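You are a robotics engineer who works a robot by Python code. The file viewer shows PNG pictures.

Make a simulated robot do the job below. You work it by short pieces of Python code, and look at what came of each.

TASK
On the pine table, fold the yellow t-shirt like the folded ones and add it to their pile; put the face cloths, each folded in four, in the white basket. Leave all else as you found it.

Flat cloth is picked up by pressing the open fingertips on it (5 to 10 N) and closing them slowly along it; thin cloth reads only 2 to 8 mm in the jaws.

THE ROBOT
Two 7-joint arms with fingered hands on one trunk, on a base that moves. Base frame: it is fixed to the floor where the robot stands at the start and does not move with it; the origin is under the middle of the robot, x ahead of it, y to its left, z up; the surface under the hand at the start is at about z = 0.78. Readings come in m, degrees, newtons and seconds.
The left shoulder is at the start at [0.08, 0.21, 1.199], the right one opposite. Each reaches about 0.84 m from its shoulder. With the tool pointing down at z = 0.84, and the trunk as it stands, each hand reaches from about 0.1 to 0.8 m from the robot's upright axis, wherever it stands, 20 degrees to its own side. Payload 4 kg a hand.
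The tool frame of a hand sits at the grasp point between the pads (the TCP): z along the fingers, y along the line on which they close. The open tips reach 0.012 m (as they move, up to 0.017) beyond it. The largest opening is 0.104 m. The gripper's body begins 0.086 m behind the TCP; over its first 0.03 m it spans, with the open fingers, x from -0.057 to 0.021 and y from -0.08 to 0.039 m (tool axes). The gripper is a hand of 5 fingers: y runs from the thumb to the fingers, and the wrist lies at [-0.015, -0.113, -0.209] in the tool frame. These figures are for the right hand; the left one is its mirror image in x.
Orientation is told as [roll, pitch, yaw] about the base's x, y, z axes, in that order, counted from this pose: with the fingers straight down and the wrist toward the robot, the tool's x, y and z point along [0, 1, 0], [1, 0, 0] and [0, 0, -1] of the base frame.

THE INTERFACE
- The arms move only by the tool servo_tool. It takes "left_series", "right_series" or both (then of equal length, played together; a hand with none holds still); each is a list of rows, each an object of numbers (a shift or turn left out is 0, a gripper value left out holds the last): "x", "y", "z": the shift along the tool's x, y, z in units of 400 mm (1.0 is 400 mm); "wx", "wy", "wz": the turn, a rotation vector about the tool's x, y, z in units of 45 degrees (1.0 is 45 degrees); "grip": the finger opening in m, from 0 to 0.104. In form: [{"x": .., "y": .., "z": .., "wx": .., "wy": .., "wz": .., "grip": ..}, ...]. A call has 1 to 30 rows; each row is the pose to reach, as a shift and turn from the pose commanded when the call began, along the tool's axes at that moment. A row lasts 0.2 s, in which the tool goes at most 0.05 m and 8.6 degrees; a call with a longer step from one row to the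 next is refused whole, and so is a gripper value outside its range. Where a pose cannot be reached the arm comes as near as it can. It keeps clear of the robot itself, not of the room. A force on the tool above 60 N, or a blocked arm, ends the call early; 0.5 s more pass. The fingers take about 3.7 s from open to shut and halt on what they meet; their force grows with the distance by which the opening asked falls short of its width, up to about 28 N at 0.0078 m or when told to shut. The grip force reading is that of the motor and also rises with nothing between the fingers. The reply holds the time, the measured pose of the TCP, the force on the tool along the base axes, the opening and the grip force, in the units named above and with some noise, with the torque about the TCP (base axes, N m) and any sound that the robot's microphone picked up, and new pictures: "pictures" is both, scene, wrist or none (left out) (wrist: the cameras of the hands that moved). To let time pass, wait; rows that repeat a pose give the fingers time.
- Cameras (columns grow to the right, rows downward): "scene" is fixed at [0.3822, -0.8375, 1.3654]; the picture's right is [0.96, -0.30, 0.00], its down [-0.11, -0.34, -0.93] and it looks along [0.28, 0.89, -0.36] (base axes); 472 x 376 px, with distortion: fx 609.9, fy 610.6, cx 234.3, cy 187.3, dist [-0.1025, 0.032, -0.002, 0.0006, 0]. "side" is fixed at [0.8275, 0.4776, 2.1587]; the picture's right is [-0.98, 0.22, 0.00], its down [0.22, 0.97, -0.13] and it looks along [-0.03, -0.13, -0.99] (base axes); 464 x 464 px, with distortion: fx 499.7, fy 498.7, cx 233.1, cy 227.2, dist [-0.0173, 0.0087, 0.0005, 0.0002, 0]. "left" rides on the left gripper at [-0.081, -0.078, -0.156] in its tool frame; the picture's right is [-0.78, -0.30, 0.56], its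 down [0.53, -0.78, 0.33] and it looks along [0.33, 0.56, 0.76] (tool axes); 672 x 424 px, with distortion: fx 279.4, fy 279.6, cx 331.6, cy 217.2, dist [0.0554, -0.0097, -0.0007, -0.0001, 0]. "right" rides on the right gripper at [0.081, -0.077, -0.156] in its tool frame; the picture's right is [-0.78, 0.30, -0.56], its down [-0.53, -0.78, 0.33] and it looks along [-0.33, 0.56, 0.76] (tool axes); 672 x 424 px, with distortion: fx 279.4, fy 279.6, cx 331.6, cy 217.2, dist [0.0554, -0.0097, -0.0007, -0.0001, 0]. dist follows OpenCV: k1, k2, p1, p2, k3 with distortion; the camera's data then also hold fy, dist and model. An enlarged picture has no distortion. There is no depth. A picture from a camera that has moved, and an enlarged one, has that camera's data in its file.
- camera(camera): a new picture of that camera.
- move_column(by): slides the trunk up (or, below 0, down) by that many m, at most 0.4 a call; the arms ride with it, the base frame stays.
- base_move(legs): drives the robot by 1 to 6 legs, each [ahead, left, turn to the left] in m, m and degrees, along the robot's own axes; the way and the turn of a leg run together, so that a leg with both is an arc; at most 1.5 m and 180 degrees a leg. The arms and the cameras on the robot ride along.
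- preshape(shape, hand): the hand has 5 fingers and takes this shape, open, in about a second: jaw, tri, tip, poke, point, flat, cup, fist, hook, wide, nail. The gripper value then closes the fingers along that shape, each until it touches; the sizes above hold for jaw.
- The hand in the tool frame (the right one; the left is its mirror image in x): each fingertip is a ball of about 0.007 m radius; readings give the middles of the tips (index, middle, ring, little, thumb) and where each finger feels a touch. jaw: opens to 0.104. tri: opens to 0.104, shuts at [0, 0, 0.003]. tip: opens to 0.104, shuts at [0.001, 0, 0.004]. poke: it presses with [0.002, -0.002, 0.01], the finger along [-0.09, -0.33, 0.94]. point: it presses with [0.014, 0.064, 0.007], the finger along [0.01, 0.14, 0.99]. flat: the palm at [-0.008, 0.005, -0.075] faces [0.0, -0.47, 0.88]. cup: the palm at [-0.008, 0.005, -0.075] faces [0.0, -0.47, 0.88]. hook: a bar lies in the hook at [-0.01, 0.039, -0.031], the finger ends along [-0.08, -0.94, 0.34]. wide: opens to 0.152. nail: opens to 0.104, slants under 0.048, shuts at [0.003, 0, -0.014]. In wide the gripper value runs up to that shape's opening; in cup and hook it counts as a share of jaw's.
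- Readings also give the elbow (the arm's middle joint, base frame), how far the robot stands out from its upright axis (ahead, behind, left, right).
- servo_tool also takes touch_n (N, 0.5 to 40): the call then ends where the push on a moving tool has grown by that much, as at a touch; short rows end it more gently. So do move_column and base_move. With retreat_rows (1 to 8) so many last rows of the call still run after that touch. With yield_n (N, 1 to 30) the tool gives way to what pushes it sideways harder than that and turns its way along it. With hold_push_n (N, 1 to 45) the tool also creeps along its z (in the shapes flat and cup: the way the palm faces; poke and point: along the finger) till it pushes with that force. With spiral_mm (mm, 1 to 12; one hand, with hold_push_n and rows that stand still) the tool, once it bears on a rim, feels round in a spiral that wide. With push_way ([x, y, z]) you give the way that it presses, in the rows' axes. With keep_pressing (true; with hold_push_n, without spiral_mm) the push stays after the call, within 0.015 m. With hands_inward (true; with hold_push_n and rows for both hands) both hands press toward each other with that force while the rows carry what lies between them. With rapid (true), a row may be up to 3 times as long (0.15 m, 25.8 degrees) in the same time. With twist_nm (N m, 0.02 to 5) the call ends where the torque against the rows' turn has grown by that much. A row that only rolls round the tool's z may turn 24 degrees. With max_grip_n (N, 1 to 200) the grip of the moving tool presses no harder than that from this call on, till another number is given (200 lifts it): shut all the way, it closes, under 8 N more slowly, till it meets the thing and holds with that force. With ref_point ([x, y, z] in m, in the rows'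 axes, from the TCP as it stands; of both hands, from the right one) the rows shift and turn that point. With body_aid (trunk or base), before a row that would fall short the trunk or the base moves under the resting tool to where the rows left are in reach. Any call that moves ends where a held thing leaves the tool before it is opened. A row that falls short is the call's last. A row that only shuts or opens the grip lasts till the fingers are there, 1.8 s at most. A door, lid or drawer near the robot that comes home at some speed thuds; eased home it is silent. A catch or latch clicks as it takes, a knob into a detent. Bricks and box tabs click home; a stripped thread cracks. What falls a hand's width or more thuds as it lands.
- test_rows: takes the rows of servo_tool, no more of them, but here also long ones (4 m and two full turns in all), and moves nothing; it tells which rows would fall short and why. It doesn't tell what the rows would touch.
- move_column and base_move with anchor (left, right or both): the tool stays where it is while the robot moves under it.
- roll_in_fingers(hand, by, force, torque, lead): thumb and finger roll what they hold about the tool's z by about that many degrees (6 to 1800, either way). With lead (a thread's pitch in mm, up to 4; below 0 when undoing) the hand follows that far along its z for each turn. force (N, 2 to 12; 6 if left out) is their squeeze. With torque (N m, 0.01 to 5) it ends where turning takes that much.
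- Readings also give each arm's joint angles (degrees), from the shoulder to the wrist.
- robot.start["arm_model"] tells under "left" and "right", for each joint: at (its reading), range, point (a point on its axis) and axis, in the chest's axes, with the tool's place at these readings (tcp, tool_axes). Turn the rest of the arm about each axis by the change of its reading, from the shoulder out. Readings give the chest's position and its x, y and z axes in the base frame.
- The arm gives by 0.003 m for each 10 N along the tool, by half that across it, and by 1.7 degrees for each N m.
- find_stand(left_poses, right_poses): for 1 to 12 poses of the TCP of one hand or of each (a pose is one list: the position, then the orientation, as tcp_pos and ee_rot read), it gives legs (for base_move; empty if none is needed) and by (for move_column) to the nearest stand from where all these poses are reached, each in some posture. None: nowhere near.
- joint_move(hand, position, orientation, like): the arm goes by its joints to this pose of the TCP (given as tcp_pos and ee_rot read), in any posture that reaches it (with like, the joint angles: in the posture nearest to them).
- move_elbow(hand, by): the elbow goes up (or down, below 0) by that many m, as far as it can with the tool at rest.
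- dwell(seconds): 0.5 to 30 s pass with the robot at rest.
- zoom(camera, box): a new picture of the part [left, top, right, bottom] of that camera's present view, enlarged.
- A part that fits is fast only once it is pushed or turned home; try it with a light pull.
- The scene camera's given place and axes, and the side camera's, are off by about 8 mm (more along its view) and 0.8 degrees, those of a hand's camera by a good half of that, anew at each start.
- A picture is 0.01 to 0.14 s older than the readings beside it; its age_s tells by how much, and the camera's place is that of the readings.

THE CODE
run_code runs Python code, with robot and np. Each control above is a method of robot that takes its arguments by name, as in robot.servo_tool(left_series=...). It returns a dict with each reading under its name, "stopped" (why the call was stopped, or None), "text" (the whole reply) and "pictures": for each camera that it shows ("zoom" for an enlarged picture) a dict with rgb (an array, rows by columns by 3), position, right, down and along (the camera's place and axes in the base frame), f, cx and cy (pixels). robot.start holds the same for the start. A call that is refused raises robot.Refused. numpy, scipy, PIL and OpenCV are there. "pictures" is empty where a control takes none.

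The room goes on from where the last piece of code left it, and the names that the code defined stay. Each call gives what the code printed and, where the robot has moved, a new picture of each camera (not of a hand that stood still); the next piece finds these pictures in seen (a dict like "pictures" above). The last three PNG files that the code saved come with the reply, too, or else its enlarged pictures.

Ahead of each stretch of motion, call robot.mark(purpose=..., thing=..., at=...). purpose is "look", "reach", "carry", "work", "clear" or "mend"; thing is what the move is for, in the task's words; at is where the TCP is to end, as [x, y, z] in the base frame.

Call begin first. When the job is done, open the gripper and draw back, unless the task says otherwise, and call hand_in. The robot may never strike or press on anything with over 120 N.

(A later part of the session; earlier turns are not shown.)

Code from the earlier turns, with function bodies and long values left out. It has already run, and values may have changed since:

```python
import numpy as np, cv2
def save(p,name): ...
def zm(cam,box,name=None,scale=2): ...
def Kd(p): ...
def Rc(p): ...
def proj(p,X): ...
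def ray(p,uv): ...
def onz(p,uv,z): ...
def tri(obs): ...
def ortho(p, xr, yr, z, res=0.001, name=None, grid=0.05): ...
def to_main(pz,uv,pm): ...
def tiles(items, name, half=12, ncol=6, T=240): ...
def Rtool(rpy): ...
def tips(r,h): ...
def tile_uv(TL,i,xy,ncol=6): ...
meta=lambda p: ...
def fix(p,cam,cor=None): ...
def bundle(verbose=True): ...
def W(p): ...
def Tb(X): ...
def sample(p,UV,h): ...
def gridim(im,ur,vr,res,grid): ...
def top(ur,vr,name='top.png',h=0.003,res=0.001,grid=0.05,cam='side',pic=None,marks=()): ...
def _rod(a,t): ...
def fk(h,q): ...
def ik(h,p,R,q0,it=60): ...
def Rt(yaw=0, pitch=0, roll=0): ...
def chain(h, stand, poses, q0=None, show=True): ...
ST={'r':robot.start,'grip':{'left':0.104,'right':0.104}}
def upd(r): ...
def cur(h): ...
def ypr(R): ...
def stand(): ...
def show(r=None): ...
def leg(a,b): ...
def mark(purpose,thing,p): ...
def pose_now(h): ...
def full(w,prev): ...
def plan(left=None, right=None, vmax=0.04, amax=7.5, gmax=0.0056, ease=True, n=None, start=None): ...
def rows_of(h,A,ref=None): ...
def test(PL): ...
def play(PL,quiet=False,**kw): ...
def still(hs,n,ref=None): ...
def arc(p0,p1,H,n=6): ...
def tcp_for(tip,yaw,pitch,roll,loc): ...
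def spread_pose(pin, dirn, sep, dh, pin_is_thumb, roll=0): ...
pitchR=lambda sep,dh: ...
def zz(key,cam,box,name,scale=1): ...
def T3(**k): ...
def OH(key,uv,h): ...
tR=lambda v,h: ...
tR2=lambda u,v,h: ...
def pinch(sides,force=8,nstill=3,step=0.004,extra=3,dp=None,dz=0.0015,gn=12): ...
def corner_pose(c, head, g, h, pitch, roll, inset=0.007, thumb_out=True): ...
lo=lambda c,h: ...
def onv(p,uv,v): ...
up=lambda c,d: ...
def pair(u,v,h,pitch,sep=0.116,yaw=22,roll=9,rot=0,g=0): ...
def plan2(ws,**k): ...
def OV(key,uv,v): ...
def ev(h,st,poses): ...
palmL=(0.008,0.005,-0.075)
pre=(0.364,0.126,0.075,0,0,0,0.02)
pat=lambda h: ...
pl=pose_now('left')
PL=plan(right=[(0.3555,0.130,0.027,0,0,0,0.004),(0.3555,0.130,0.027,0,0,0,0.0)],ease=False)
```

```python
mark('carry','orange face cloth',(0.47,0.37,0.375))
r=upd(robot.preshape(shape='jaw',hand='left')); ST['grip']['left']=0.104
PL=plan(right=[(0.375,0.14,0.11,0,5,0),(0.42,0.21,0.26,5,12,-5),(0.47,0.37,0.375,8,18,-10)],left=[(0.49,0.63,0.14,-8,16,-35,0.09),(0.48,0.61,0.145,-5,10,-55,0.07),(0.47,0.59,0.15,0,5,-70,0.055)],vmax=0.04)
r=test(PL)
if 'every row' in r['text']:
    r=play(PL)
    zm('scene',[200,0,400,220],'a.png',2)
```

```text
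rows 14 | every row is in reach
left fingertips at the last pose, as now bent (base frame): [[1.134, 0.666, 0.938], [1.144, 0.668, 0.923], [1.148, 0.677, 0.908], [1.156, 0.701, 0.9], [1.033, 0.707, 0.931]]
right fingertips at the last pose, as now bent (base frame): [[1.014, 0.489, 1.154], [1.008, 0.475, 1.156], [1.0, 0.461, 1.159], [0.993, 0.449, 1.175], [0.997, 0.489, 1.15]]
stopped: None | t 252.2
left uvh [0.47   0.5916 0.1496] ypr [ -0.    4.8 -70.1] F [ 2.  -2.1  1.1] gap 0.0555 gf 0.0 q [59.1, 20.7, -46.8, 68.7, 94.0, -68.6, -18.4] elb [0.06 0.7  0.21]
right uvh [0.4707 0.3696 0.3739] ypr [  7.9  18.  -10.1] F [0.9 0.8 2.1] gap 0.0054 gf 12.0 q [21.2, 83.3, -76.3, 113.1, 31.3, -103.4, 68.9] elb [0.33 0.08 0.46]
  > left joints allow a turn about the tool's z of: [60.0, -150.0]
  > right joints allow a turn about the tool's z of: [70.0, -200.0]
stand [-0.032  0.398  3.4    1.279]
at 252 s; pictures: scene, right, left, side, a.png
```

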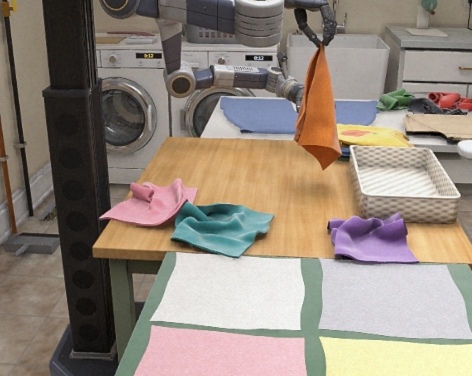

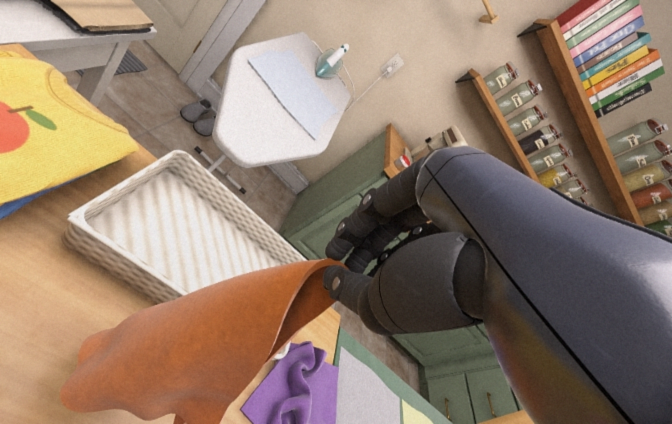

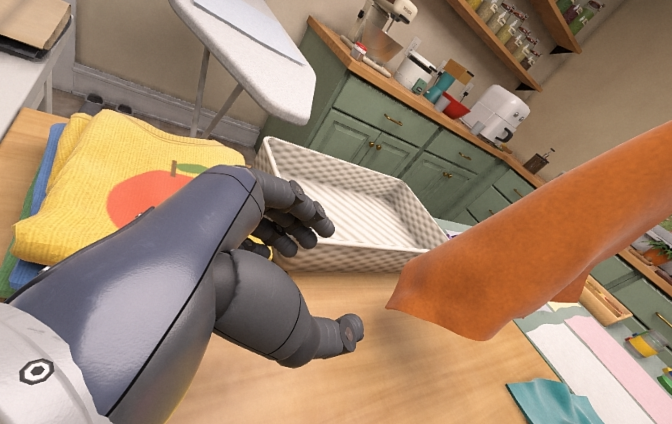

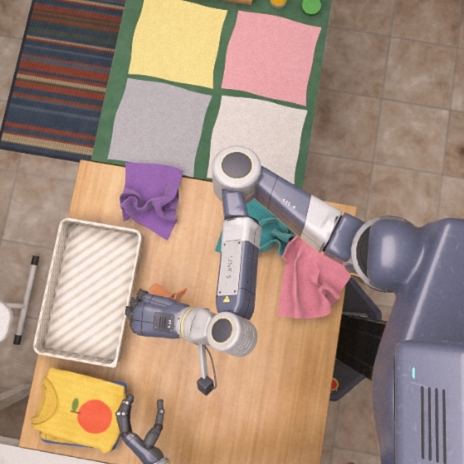

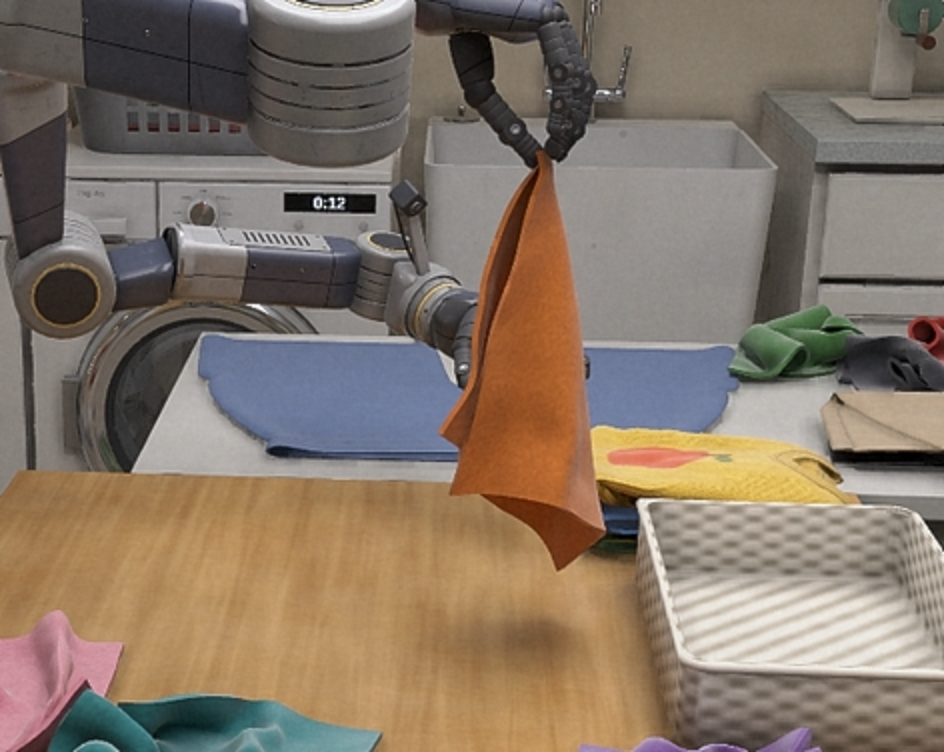

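```python
zz('s','scene',[270,90,360,180],'a.png',2)
zz('l','left',[370,140,672,380],'b.png',2)
zz('r','right',[40,230,360,424],'c.png',2)
```

```text
at 257 s; pictures: a.png, b.png, c.png
```

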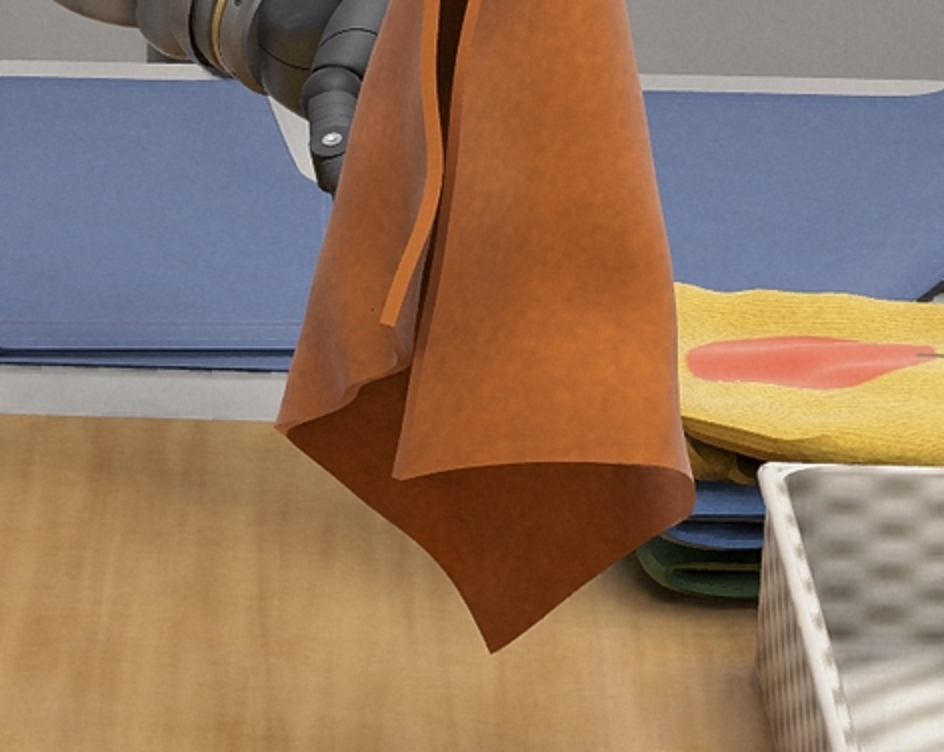

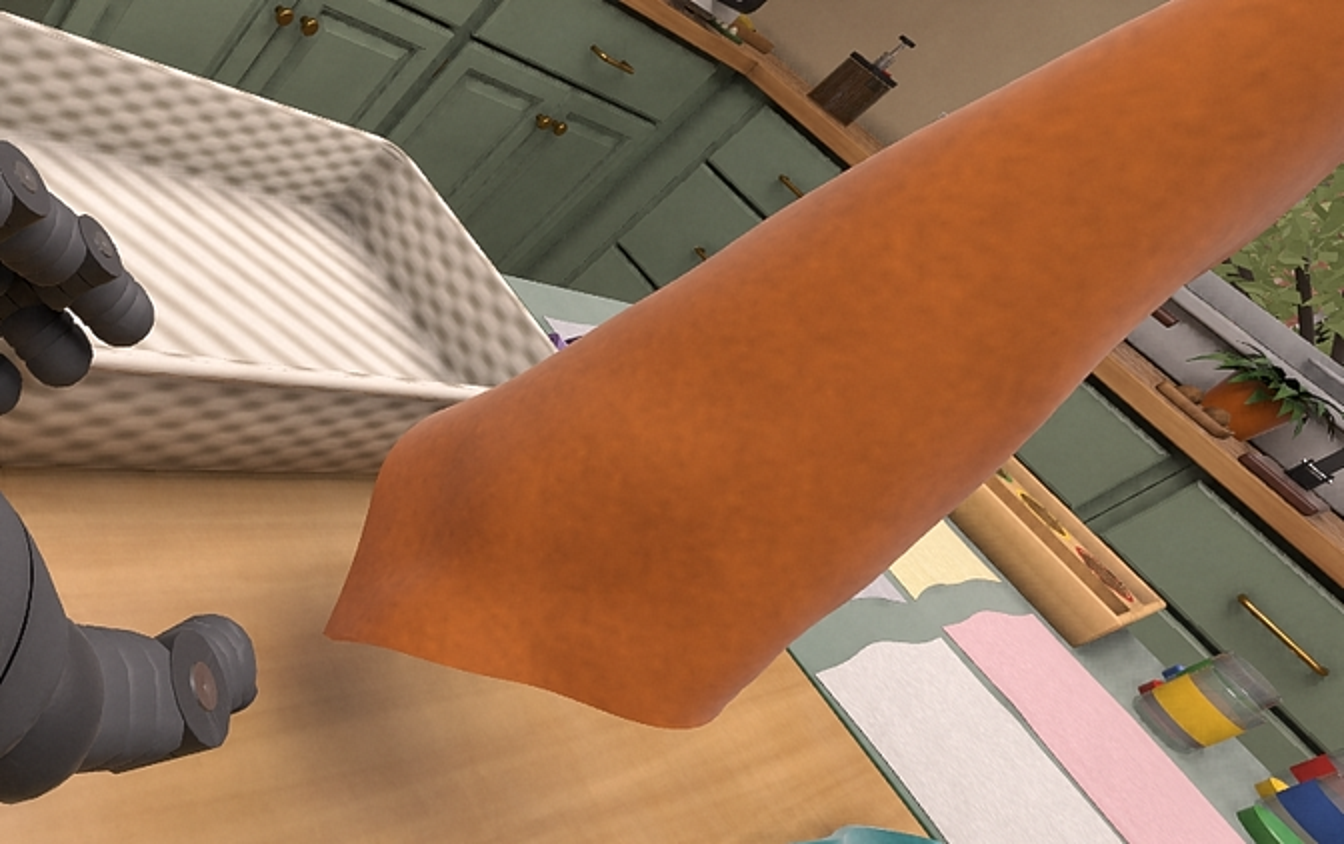

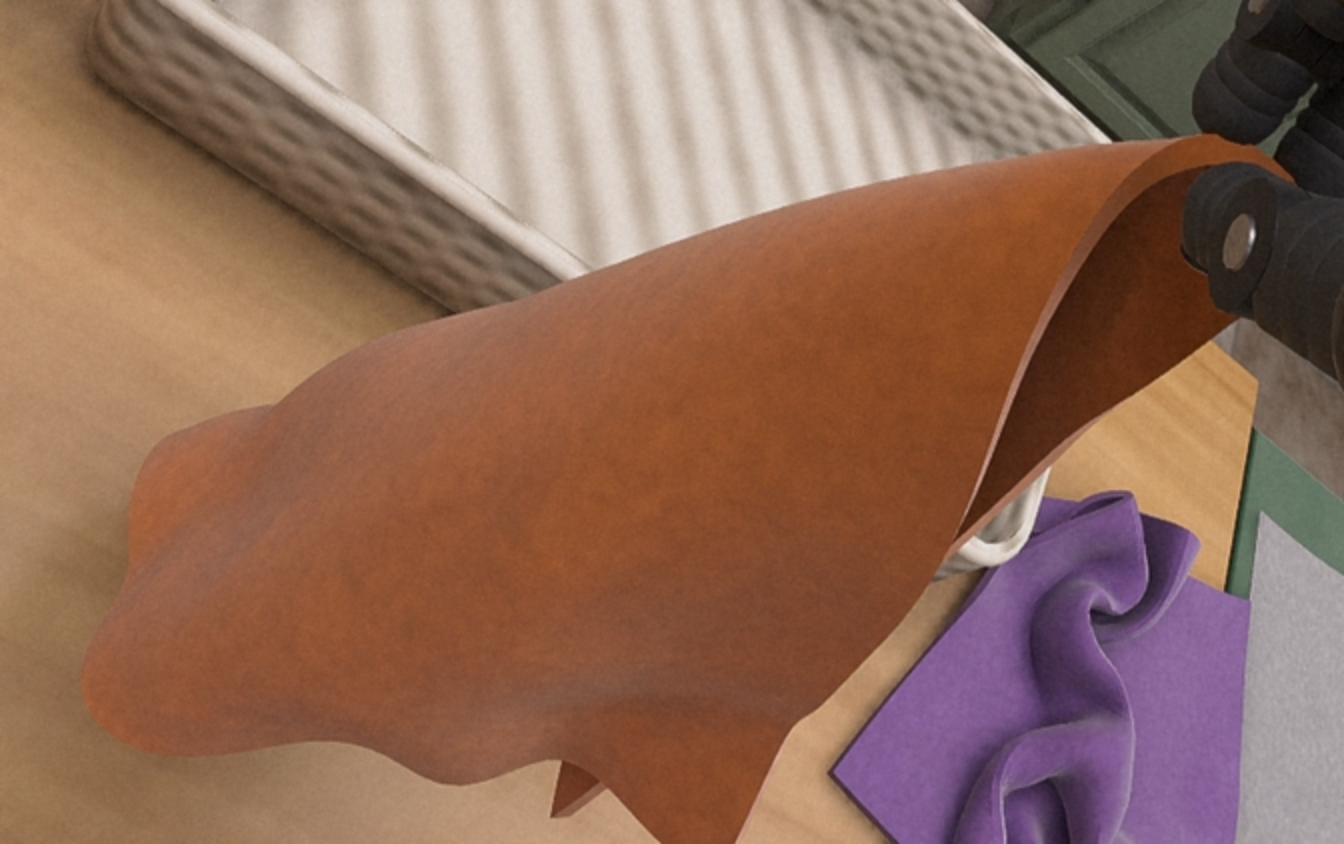

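```python
zz('s','scene',[270,60,370,180],'a.png',2)
zz('t','side',[140,270,215,345],'b.png',2)
zz('r','right',[40,230,360,424],'c.png',2)
```

```text
at 258 s; pictures: a.png, b.png, c.png
```

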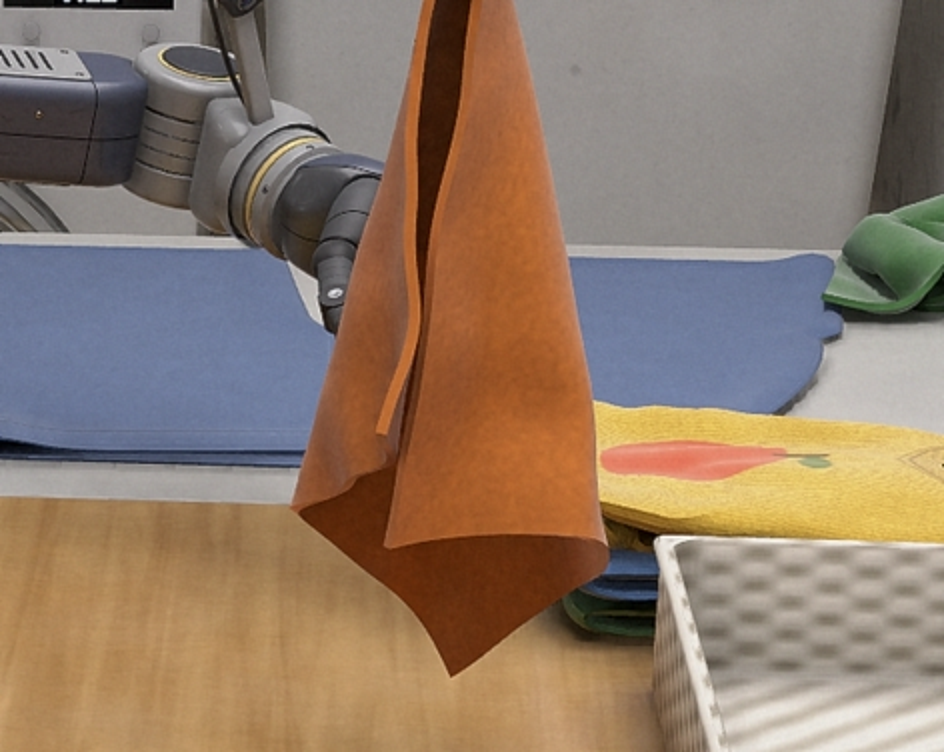

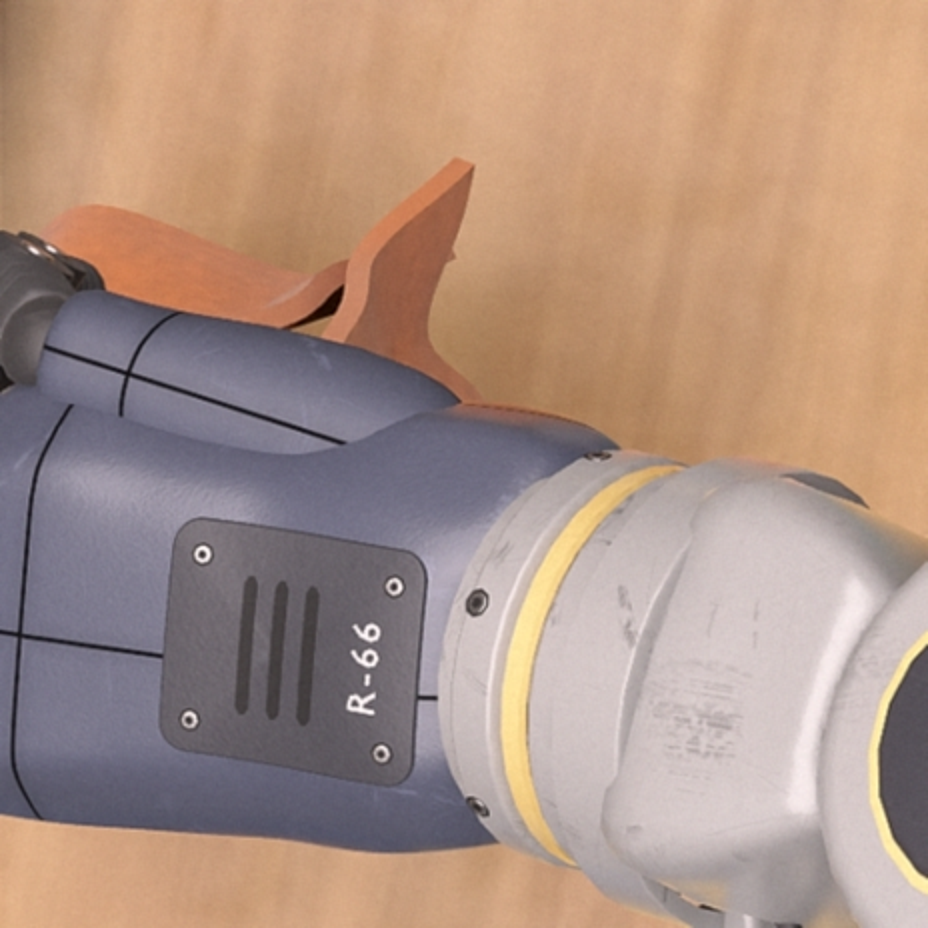

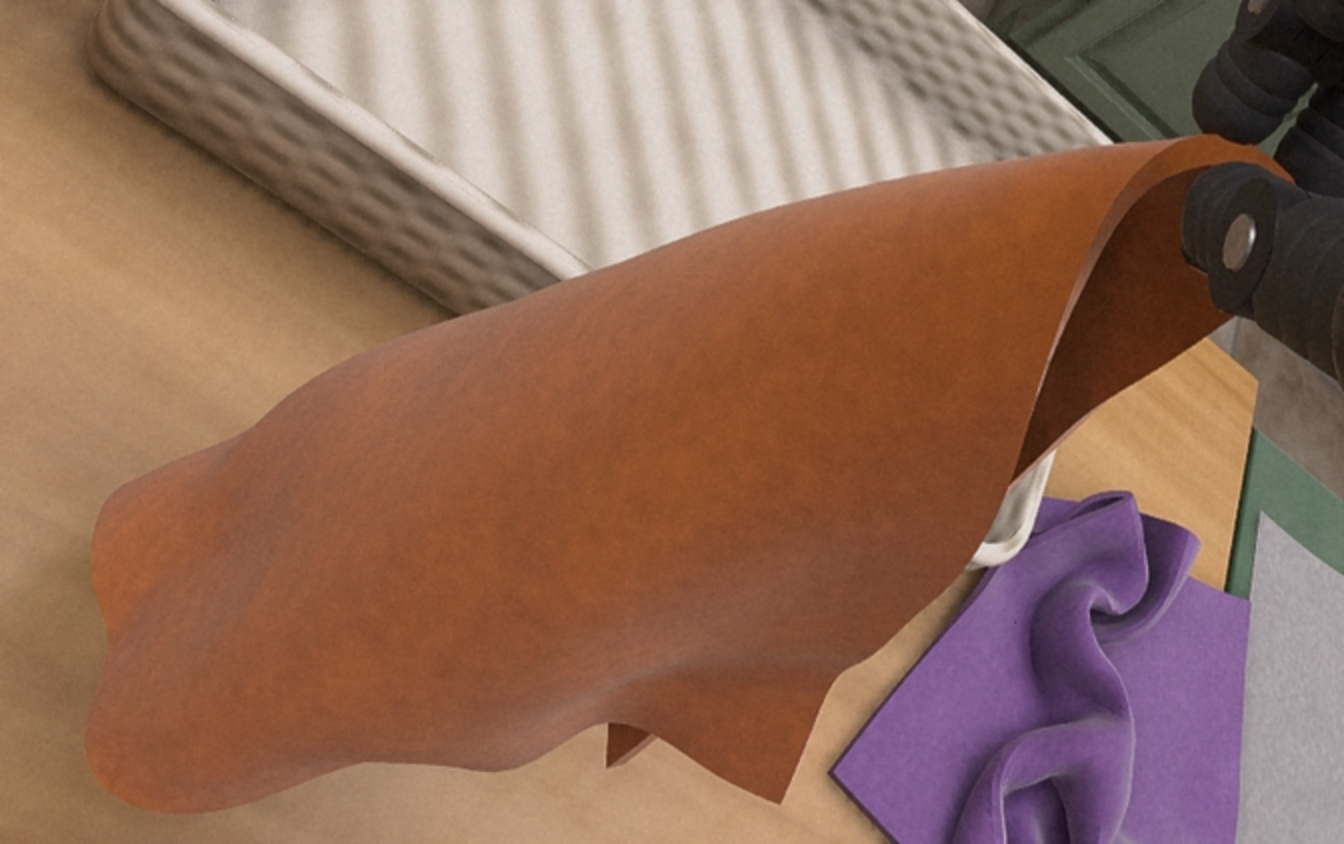

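```python
T3(s=(383,433),t=(464,161),r=(782,803))
T3(s=(386,546),t=(455,257),r=(608,768))
T3(s=(413,310),t=(362,252))
T3(s=(392,462),r=(618,722))
T3(s=(293,507),r=(150,810))
print(OV('s',(452,677),0.40))
```

```text
[0.4407 0.2983 0.183 ] [np.float64(0.0014), np.float64(0.0006), np.float64(0.0019)]
[0.445  0.3178 0.1322] [np.float64(0.0009), np.float64(0.0004), np.float64(0.0009)]
[0.452  0.3178 0.2266] [np.float64(0.0003), np.float64(0.0003)]
[0.4456 0.3329 0.1616] [np.float64(0.0015), np.float64(0.0015)]
[0.4086 0.3957 0.123 ] [np.float64(0.0011), np.float64(0.0011)]
[0.47829968 0.4        0.05018012]
at 258 s; pictures: none, as the robot has not moved
```

```python
st=stand(); off=np.array([0.443-0.4707,0.316-0.3696])
def Rz2(a): a=np.radians(a); return np.array([[np.cos(a),-np.sin(a)],[np.sin(a),np.cos(a)]])
res=[]
for ur in (0.42,0.48,0.52):
  for vr in (0.2,0.28,0.36,0.44):
    for psi in (-45,-60,-75,-90):
      for pit in (18,0):
        pr=pose_now('right'); seq=[tuple(pr[:6]+(np.array([ur,vr,0.375,psi,pit,-10])-pr[:6])*s) for s in (0.33,0.66,1)]
        o=chain('right',st,seq,q0=ST['r']['right_joint angles'],show=False)[-1]
        if o[1]>0.003 or o[2]<3: continue
        c=np.array([ur,vr])+Rz2(psi-8)@off; yl=172+psi-8-15
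        pl=pose_now('left'); seq=[tuple(pl[:6]+(np.array([c[0],c[1],0.185,yl,0,-70])-pl[:6])*s) for s in (0.33,0.66,1)]
        o2=chain('left',st,seq,q0=ST['r']['left_joint angles'],show=False)[-1]
        res.append((min(o[2],o2[2])*(o2[1]<0.003),ur,vr,psi,pit,o[2],o2[2],yl,o[0].round(0),o2[0].round(0),o2[3][5].round(2),o2[3][3].round(2)))
res.sort(key=lambda x:-x[0])
for x in res[:14]: print(x)
```

```text
(np.float64(7.098428539385949), 0.52, 0.36, -45, 0, np.float64(7.098428539385949), np.float64(7.626447402781558), 104, array([   2.,  109., -101.,   65.,   78., -108.,  101.]), array([ 97., -58., -98.,  37.,  41.,  87.,   8.]), array([0.29, 0.19, 0.24]), array([0.06, 0.36, 0.34]))
(np.float64(5.878521779324231), 0.48, 0.36, -45, 0, np.float64(5.878521779324231), np.float64(10.05383083580525), 104, array([   4.,  112., -101.,   75.,   83., -109.,  108.]), array([ 88., -56., -97.,  45.,  46.,  88.,   6.]), array([0.25, 0.19, 0.24]), array([0.02, 0.36, 0.33]))
(np.float64(5.075797223683509), 0.52, 0.28, -60, 0, np.float64(5.075797223683509), np.float64(8.863644859671759), 89, array([  12.,  111., -103.,   68.,   84., -110.,  108.]), array([  92.,  -57., -100.,   39.,   41.,   77.,    4.]), array([0.26, 0.18, 0.24]), array([0.04, 0.36, 0.33]))
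(np.float64(4.967985521251805), 0.52, 0.44, -45, 0, np.float64(4.967985521251805), np.float64(16.4063306458819), 104, array([ -14.,  105., -103.,   48.,   76., -110.,   99.]), array([ 88., -50., -97.,  60.,  52.,  75.,  -2.]), array([0.29, 0.27, 0.24]), array([0.02, 0.38, 0.3 ]))
(np.float64(4.2203548480974575), 0.48, 0.28, -60, 0, np.float64(4.2203548480974575), np.float64(11.145638158833151), 89, array([  15.,  114., -102.,   78.,   88., -111.,  116.]), array([  83.,  -55., -100.,   46.,   46.,   79.,    3.]), array([0.22, 0.18, 0.24]), array([0.  , 0.37, 0.32]))
(np.float64(4.070138447306277), 0.42, 0.36, -45, 0, np.float64(4.070138447306277), np.float64(12.336402456652216), 104, array([   6.,  116., -100.,   87.,   91., -111.,  119.]), array([ 76., -54., -95.,  54.,  50.,  91.,   6.]), array([0.19, 0.19, 0.24]), array([-0.03,  0.38,  0.32]))
(np.float64(3.9650698474780057), 0.48, 0.44, -45, 0, np.float64(3.9650698474780057), np.float64(18.94679700648284), 104, array([ -12.,  109., -105.,   59.,   83., -111.,  107.]), array([ 79., -47., -95.,  67.,  56.,  78.,  -3.]), array([0.25, 0.27, 0.24]), array([-0.02,  0.4 ,  0.29]))
(np.float64(3.5737942088281187), 0.52, 0.2, -75, 0, np.float64(3.5737942088281187), np.float64(9.339095964401047), 74, array([  21.,  112., -105.,   67.,   87., -111.,  113.]), array([  89.,  -57., -101.,   39.,   39.,   65.,    2.]), array([0.24, 0.17, 0.24]), array([0.03, 0.36, 0.33]))
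(np.float64(3.1290454594309978), 0.48, 0.2, -75, 0, np.float64(3.1290454594309978), np.float64(11.629694992824781), 74, array([  26.,  115., -103.,   78.,   92., -112.,  120.]), array([  81.,  -54., -101.,   45.,   44.,   68.,    0.]), array([0.2 , 0.17, 0.24]), array([-0.01,  0.37,  0.32]))
(np.float64(2.6614498042437233), 0.42, 0.28, -45, 0, np.float64(5.738606997366574), np.float64(2.6614498042437233), 104, array([  23.,  116.,  -94.,   99.,   87., -109.,  116.]), array([ 93., -63., -91.,  20.,  36., 104.,  19.]), array([0.19, 0.11, 0.24]), array([0.04, 0.34, 0.36]))
(np.float64(2.3982364751834453), 0.42, 0.2, -60, 0, np.float64(4.92159459585649), np.float64(2.3982364751834453), 89, array([  35.,  117.,  -94.,  100.,   90., -110.,  119.]), array([ 91., -64., -92.,  16.,  31.,  97.,  16.]), array([0.16, 0.1 , 0.24]), array([0.03, 0.34, 0.36]))
(np.float64(0.0), 0.42, 0.2, -45, 0, np.float64(8.28549686537059), np.float64(0.0), 104, array([  40.,  114.,  -89.,  107.,   83., -107.,  107.]), array([107., -66., -96.,   2.,  30., 115.,  45.]), array([0.23, 0.1 , 0.26]), array([0.11, 0.35, 0.38]))
(np.float64(0.0), 0.48, 0.2, -45, 18, np.float64(5.365085066667149), np.float64(0.0), 104, array([  28.,  113., -101.,  101.,   66., -110.,  112.]), array([ 107.,  -66., -100.,    2.,   27.,  115.,   47.]), array([0.23, 0.1 , 0.26]), array([0.11, 0.35, 0.37]))
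(np.float64(0.0), 0.48, 0.2, -45, 0, np.float64(10.406427388613722), np.float64(0.0), 104, array([  36.,  111.,  -92.,   94.,   77., -105.,   99.]), array([ 107.,  -66., -100.,    2.,   27.,  115.,   47.]), array([0.23, 0.1 , 0.26]), array([0.11, 0.35, 0.37]))
at 258 s; pictures: none, as the robot has not moved
```

```python
res=[]
for ur in (0.48,0.53):
  for vr in (0.37,0.44,0.50):
    for psi in (8,-10,-25,-40):
      pr=pose_now('right'); seq=[tuple(pr[:6]+(np.array([ur,vr,0.375,psi,12,-10])-pr[:6])*s) for s in (0.33,0.66,1)]
      o=chain('right',st,seq,q0=ST['r']['right_joint angles'],show=False)[-1]
      if o[1]>0.003 or o[2]<3: continue
      for rl in (45,60,75):
        c=np.array([ur,vr])+Rz2(psi-8)@off; yl=-8+psi-8-15
        pl=pose_now('left'); seq=[tuple(pl[:6]+(np.array([c[0],c[1],0.185,yl,0,rl])-pl[:6])*s) for s in (0.25,0.5,0.75,1)]
        o2=chain('left',st,seq,q0=ST['r']['left_joint angles'],show=False)[-1]
        res.append((round(min(o[2]+15,o2[2])*(o2[1]<0.003)),ur,vr,psi,rl,round(o[2]),round(o2[2]),yl,o[0].round(0),o2[0].round(0),o2[3][5].round(2),o2[3][3].round(2)))
res.sort(key=lambda x:-x[0])
for x in res[:20]: print(x)
```

```text
(32, 0.53, 0.37, -10, 75, 17, 33, -41, array([ 14., 101., -89.,  89.,  51., -98.,  83.]), array([-34.,  36., -48.,  61., -52., -82.,  10.]), array([0.27, 0.25, 0.25]), array([0.18, 0.54, 0.25]))
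(31, 0.53, 0.37, -10, 45, 17, 31, -41, array([ 14., 101., -89.,  89.,  51., -98.,  83.]), array([-14.,  49., -70.,  77.,  -9., -84.,  20.]), array([0.31, 0.3 , 0.34]), array([0.26, 0.59, 0.3 ]))
(31, 0.53, 0.37, -10, 60, 17, 31, -41, array([ 14., 101., -89.,  89.,  51., -98.,  83.]), array([-24.,  41., -58.,  70., -32., -84.,  12.]), array([0.29, 0.27, 0.3 ]), array([0.22, 0.56, 0.27]))
(31, 0.53, 0.44, -10, 45, 16, 33, -41, array([  0., 100., -91.,  78.,  51., -99.,  84.]), array([  1.,  40., -69.,  89., -14., -82.,  10.]), array([0.31, 0.37, 0.34]), array([0.22, 0.64, 0.26]))
(31, 0.53, 0.44, -10, 60, 16, 36, -41, array([  0., 100., -91.,  78.,  51., -99.,  84.]), array([-10.,  30., -58.,  84., -38., -79.,   3.]), array([0.29, 0.34, 0.3 ]), array([0.18, 0.61, 0.23]))
(31, 0.53, 0.44, -10, 75, 16, 39, -41, array([  0., 100., -91.,  78.,  51., -99.,  84.]), array([-19.,  25., -51.,  76., -58., -76.,   4.]), array([0.27, 0.32, 0.25]), array([0.15, 0.6 , 0.22]))
(30, 0.53, 0.5, 8, 75, 23, 30, -23, array([ -2.,  93., -83.,  77.,  42., -92.,  68.]), array([-31.,  30., -32.,  65., -63., -85.,   7.]), array([0.32, 0.31, 0.25]), array([0.16, 0.56, 0.23]))
(30, 0.53, 0.5, -10, 45, 15, 38, -41, array([ -12.,   98.,  -91.,   65.,   48., -100.,   82.]), array([ 15.,  33., -71.,  97., -16., -77.,   1.]), array([0.31, 0.43, 0.34]), array([0.18, 0.68, 0.24]))
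(30, 0.53, 0.5, -10, 60, 15, 42, -41, array([ -12.,   98.,  -91.,   65.,   48., -100.,   82.]), array([  6.,  22., -63.,  93., -40., -73.,  -4.]), array([0.29, 0.4 , 0.3 ]), array([0.13, 0.65, 0.22]))
(30, 0.53, 0.5, -10, 75, 15, 46, -41, array([ -12.,   98.,  -91.,   65.,   48., -100.,   82.]), array([ -0.,  17., -60.,  86., -60., -69.,  -1.]), array([0.27, 0.38, 0.25]), array([0.11, 0.63, 0.21]))
(29, 0.48, 0.37, -10, 75, 14, 31, -41, array([  14.,  105.,  -91.,   99.,   57., -101.,   92.]), array([-44.,  28., -35.,  68., -62., -84.,   6.]), array([0.22, 0.25, 0.25]), array([0.14, 0.54, 0.23]))
(28, 0.48, 0.37, -10, 60, 14, 28, -41, array([  14.,  105.,  -91.,   99.,   57., -101.,   92.]), array([-33.,  31., -45.,  78., -44., -87.,   7.]), array([0.24, 0.27, 0.3 ]), array([0.16, 0.55, 0.23]))
(28, 0.48, 0.5, 8, 75, 19, 28, -23, array([ -2.,  98., -87.,  86.,  48., -96.,  78.]), array([-41.,  22., -21.,  74., -70., -87.,   5.]), array([0.27, 0.31, 0.25]), array([0.11, 0.56, 0.21]))
(27, 0.48, 0.44, -10, 45, 12, 30, -41, array([   0.,  105.,  -95.,   87.,   58., -103.,   93.]), array([ -3.,  28., -62.,  97., -25., -85.,   4.]), array([0.26, 0.37, 0.34]), array([0.16, 0.63, 0.23]))
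(27, 0.48, 0.44, -10, 60, 12, 34, -41, array([   0.,  105.,  -95.,   87.,   58., -103.,   93.]), array([-17.,  20., -50.,  91., -47., -81.,  -0.]), array([0.24, 0.34, 0.3 ]), array([0.12, 0.6 , 0.21]))
(27, 0.48, 0.44, -10, 75, 12, 36, -41, array([   0.,  105.,  -95.,   87.,   58., -103.,   93.]), array([-25.,  17., -45.,  83., -65., -79.,   2.]), array([0.22, 0.32, 0.25]), array([0.11, 0.6 , 0.21]))
(27, 0.48, 0.5, -10, 45, 12, 36, -41, array([ -12.,  104.,  -96.,   75.,   57., -103.,   91.]), array([ 14.,  19., -67., 106., -27., -79.,  -6.]), array([0.26, 0.43, 0.34]), array([0.11, 0.66, 0.21]))
(27, 0.48, 0.5, -10, 60, 12, 42, -41, array([ -12.,  104.,  -96.,   75.,   57., -103.,   91.]), array([  5.,  11., -61., 101., -49., -73.,  -7.]), array([0.24, 0.4 , 0.3 ]), array([0.08, 0.64, 0.2 ]))
(27, 0.48, 0.5, -10, 75, 12, 45, -41, array([ -12.,  104.,  -96.,   75.,   57., -103.,   91.]), array([  1.,   7., -61.,  93., -68., -70.,  -2.]), array([0.22, 0.38, 0.25]), array([0.06, 0.63, 0.2 ]))
(27, 0.53, 0.5, 8, 60, 23, 27, -23, array([ -2.,  93., -83.,  77.,  42., -92.,  68.]), array([-19.,  32., -43.,  75., -44., -88.,   9.]), array([0.33, 0.33, 0.3 ]), array([0.18, 0.58, 0.24]))
at 258 s; pictures: none, as the robot has not moved
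```

```python
def dv(a): a=np.radians(a); return np.array([np.cos(a),np.sin(a)])
def opp(c,th,s,h,lean,sep=0.22,gl=0,gr=0,tw=0):
    # held edge centred at c+s*F; lean>0: tips swing toward +F
    m=np.array(c)+s*dv(th); L=m+sep/2*dv(th+90); Rr=m-sep/2*dv(th+90)
    return (L[0],L[1],h,th-180-tw,-lean,0,gl),(Rr[0],Rr[1],h,th+tw,lean,0,gr)
gL=(0.465,0.44,0.185,-35,0,70); gR=(0.51,0.48,0.375,-10,12,-10)
qL=chain('left',st,[tuple(pose_now('left')[:6]+(np.array(gL)-pose_now('left')[:6])*s) for s in (.25,.5,.75,1)],q0=ST['r']['left_joint angles'],show=False)[-1][0]
qR=chain('right',st,[gR],q0=ST['r']['right_joint angles'],show=False)[-1][0]
for th in (45,60,75,90):
  for c in ((0.36,0.42),(0.40,0.42),(0.38,0.5)):
    for sg in (1,-1):
        seq=[opp(c,th,-sg*0.10,0.28,0),opp(c,th,sg*0.10,0.14,-sg*20),opp(c,th,0,0.10,sg*10),opp(c,th,-sg*0.05,0.03,sg*30)]
        out=[]
        for i,(h,q,g) in enumerate((('left',qL,gL),('right',qR,gR))):
            ps=[tuple((np.array(g)+np.array(seq[0][i][:6]))/2)]+[x[i][:6] for x in seq]
            o=chain(h,st,ps,q0=q,show=False); out.append([(-1 if e>0.003 else round(mg)) for _,e,mg,_ in o])
        print(th,c,sg,out)
```

```text
45 (0.36, 0.42) 1 [[17, 33, 12, 37, 36], [31, 22, 44, 40, 11]]
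45 (0.36, 0.42) -1 [[28, 18, 34, 29, 10], [33, 47, 18, 49, 44]]
45 (0.4, 0.42) 1 [[21, 31, 8, 35, 37], [32, 30, 45, 53, 16]]
45 (0.4, 0.42) -1 [[31, 15, 39, 26, 5], [35, 48, 23, 50, 36]]
45 (0.38, 0.5) 1 [[17, 29, 4, 34, 30], [30, 28, 42, 55, 23]]
45 (0.38, 0.5) -1 [[27, 12, 30, 23, 1], [33, 48, 25, 50, 28]]
60 (0.36, 0.42) 1 [[19, 31, 22, 40, 36], [36, 35, 44, 56, 49]]
60 (0.36, 0.42) -1 [[22, 26, 38, 36, 20], [37, 48, 20, 49, 43]]
60 (0.4, 0.42) 1 [[22, 37, 20, 39, 37], [38, 44, 40, 61, 55]]
60 (0.4, 0.42) -1 [[26, 23, 41, 34, 18], [38, 48, 35, 48, 26]]
60 (0.38, 0.5) 1 [[17, 29, 14, 38, 34], [35, 41, 30, 66, 58]]
60 (0.38, 0.5) -1 [[24, 19, 32, 30, 12], [37, 49, 35, 50, 11]]
75 (0.36, 0.42) 1 [[22, 31, 32, 39, 36], [41, 41, 44, 56, 48]]
75 (0.36, 0.42) -1 [[18, 33, 42, 41, 29], [40, 46, 43, 47, 36]]
75 (0.4, 0.42) 1 [[25, 38, 29, 42, 37], [42, 40, 34, 56, 48]]
75 (0.4, 0.42) -1 [[22, 31, 42, 42, 28], [41, 45, 45, 48, 16]]
75 (0.38, 0.5) 1 [[19, 28, 24, 40, 36], [40, 44, 18, 61, 54]]
75 (0.38, 0.5) -1 [[19, 26, 36, 36, 22], [40, 47, 52, 50, -1]]
90 (0.36, 0.42) 1 [[27, 33, 20, 37, 36], [44, 36, 42, 49, 39]]
90 (0.36, 0.42) -1 [[16, 20, 42, 31, 20], [42, 42, 38, 46, 32]]
90 (0.4, 0.42) 1 [[30, 39, 25, 44, 38], [44, 34, 30, 48, 21]]
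90 (0.4, 0.42) -1 [[19, 29, 42, 44, 25], [43, 40, 37, 46, 9]]
90 (0.38, 0.5) 1 [[23, 28, 16, 36, 36], [43, 38, 7, 51, 29]]
90 (0.38, 0.5) -1 [[15, 28, 41, 30, 17], [42, 43, 44, 46, -1]]
at 258 s; pictures: none, as the robot has not moved
```

```python
mark('reach','orange face cloth',(0.465,0.435,0.183))
PL=plan(left=[(0.38,0.57,0.17,-12,3,-30,0.05),(0.36,0.45,0.20,-26,0,25,0.045),(0.42,0.372,0.205,-33,0,70,0.04)],right=[(0.49,0.41,0.376,2,16,-10),(0.505,0.46,0.376,-6,14,-10),(0.51,0.48,0.376,-10,13,-10)],vmax=0.04)
r=test(PL)
if 'every row' in r['text']:
    r=play(PL)
    r=upd(robot.dwell(seconds=1.5))
    zz('s','scene',[265,50,375,180],'a.png',2)
    zz('l','left',[200,120,560,400],'b.png',2)
    zz('r','right',[40,230,360,424],'c.png',2)
```

```text
rows 22 | every row is in reach
left fingertips at the last pose, as now bent (base frame): [[0.977, 0.481, 0.976], [0.981, 0.484, 0.992], [0.983, 0.485, 1.009], [0.979, 0.48, 1.028], [0.938, 0.539, 0.982]]
right fingertips at the last pose, as now bent (base frame): [[1.093, 0.572, 1.154], [1.082, 0.561, 1.156], [1.07, 0.55, 1.161], [1.062, 0.539, 1.176], [1.076, 0.577, 1.153]]
stopped: None | t 263.2
left uvh [0.4194 0.3702 0.2046] ypr [-33.   -0.   70.1] F [ 3.3  2.4 -0.8] gap 0.0398 gf 0.1 q [-18.9, 46.7, -83.4, 79.1, -26.0, -109.8, 21.2] elb [0.25 0.57 0.29]
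right uvh [0.5106 0.4795 0.3755] ypr [-9.8 13.1 -9.9] F [ 3.4 -2.  -0.6] gap 0.0054 gf 11.9 q [-9.1, 87.7, -75.3, 74.8, 30.6, -110.8, 76.7] elb [0.35 0.24 0.48]
  > left joints allow a turn about the tool's z of: [140.0, -70.0]
  > right joints allow a turn about the tool's z of: [70.0, -160.0]
stand [-0.032  0.398  3.4    1.279]
at 265 s; pictures: scene, right, left, side, a.png, b.png, c.png
```

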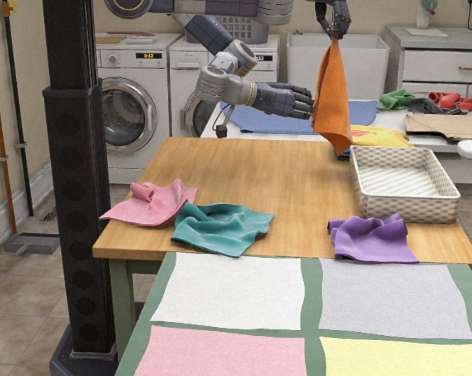

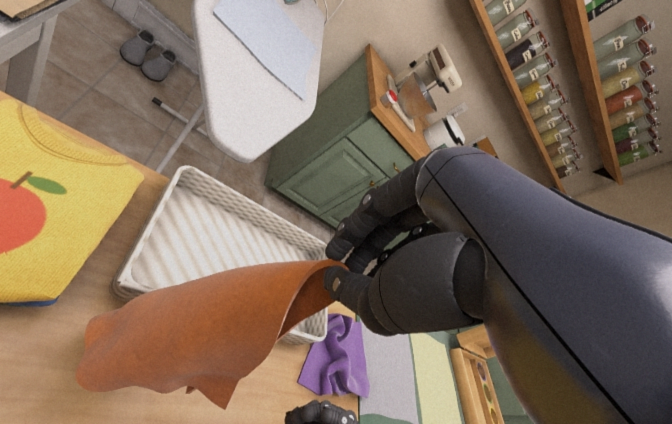

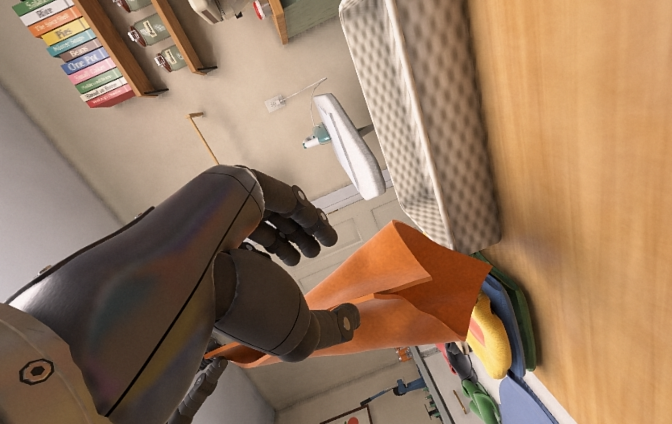

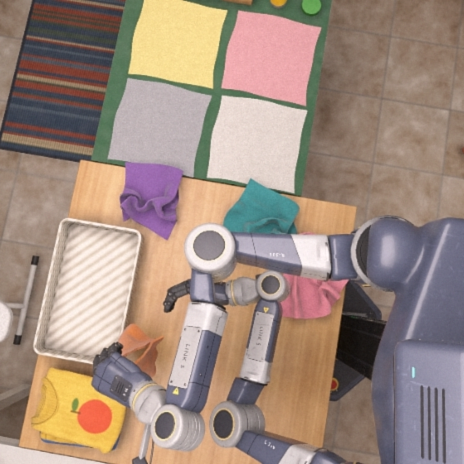

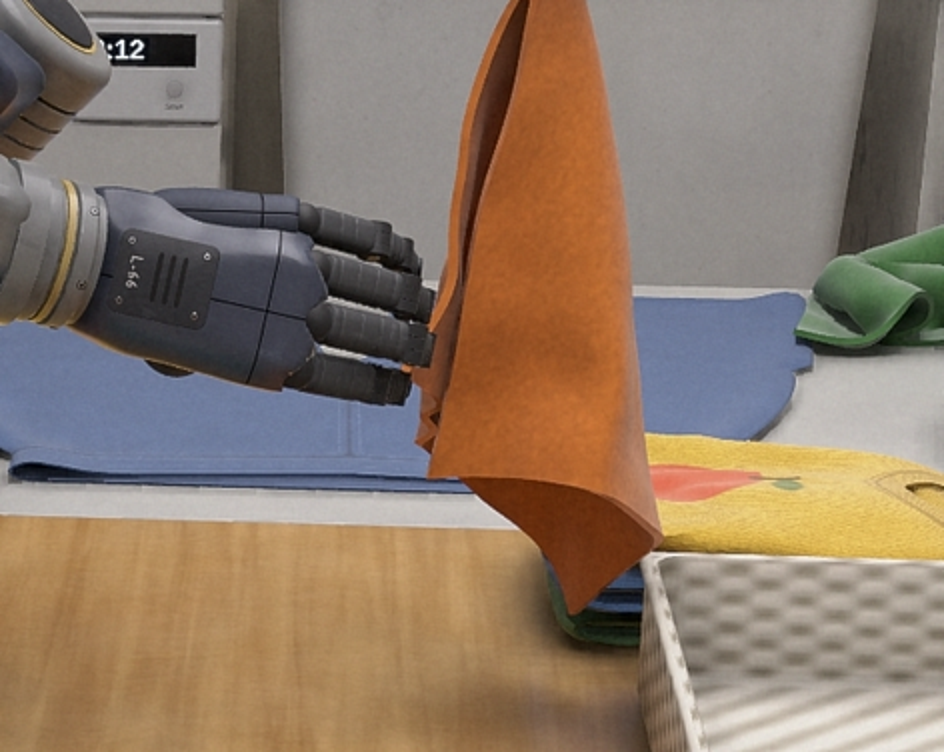

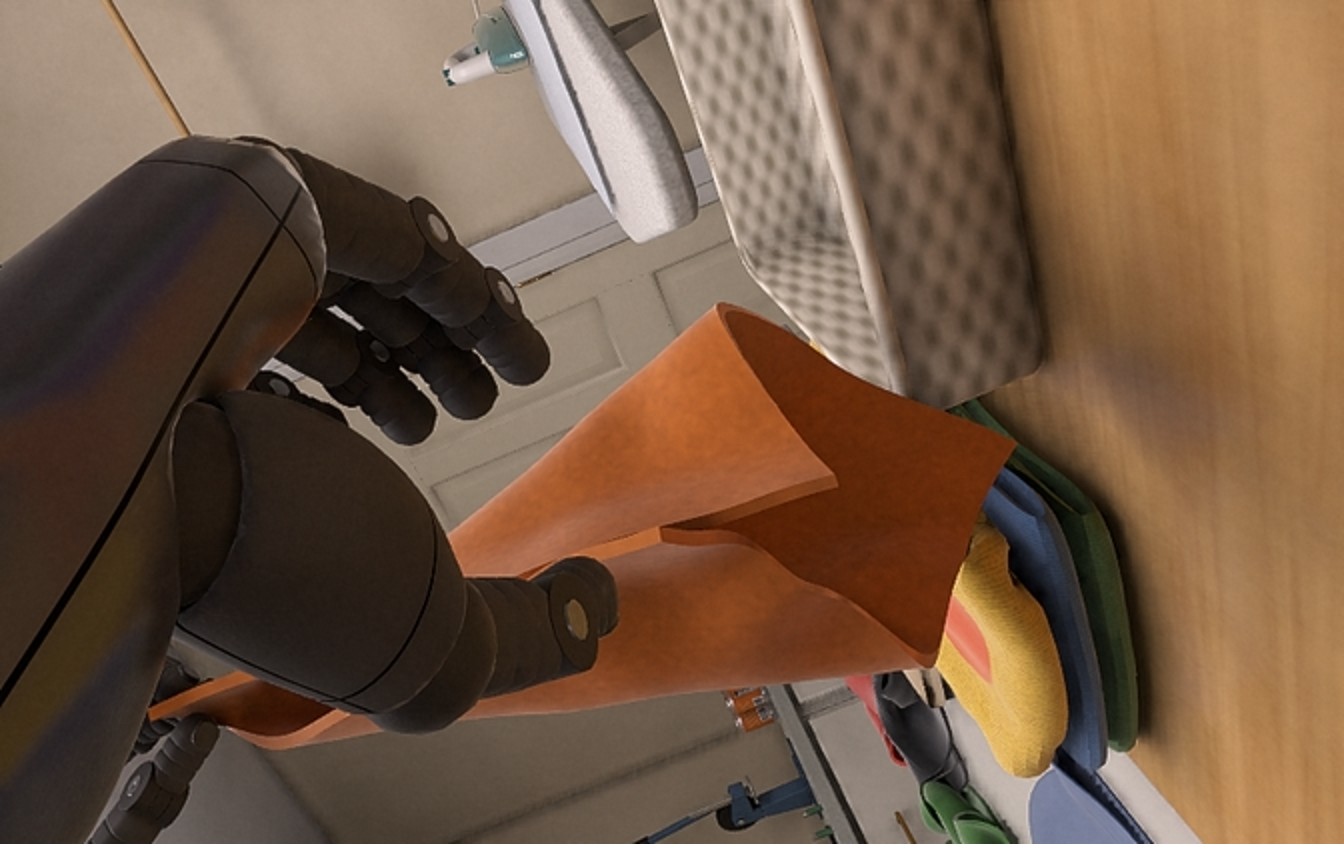

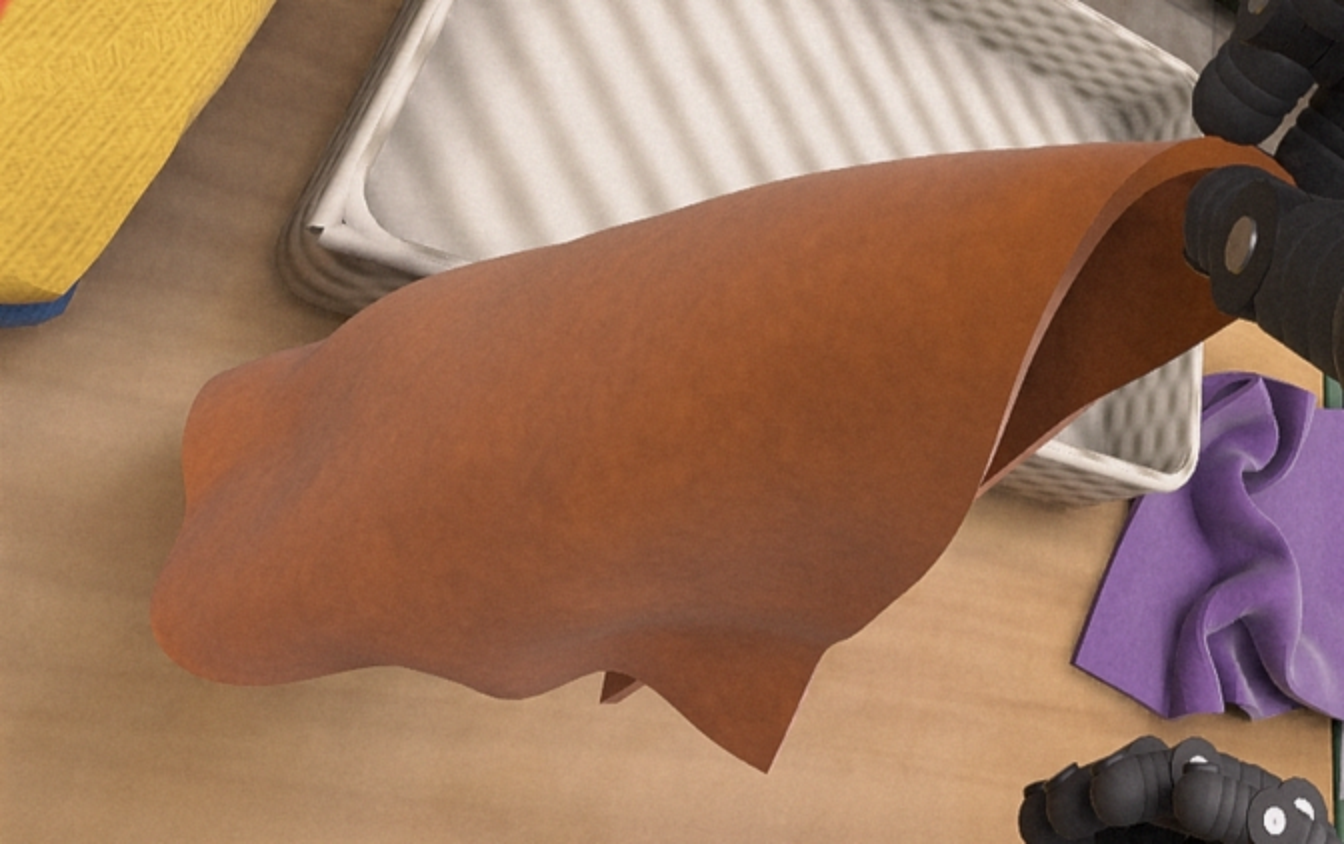

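```python
T3(l=(662,534),r=(767,772)); T3(l=(835,482),r=(603,703),s=(430,477)); T3(l=(740,535),r=(645,686))
zz('l2','left',[200,120,560,400],'b.png',2)
zz('r2','right',[40,230,360,424],'c.png',2)
zz('t','side',[115,315,175,385],'a.png',2)
```

```text
[0.4487 0.4265 0.1838] [np.float64(0.0007), np.float64(0.0007)]
[0.464  0.4455 0.132 ] [np.float64(0.0006), np.float64(0.0014), np.float64(0.0014)]
[0.464  0.4505 0.1631] [np.float64(0.0003), np.float64(0.0003)]
at 265 s; pictures: b.png, c.png, a.png
```

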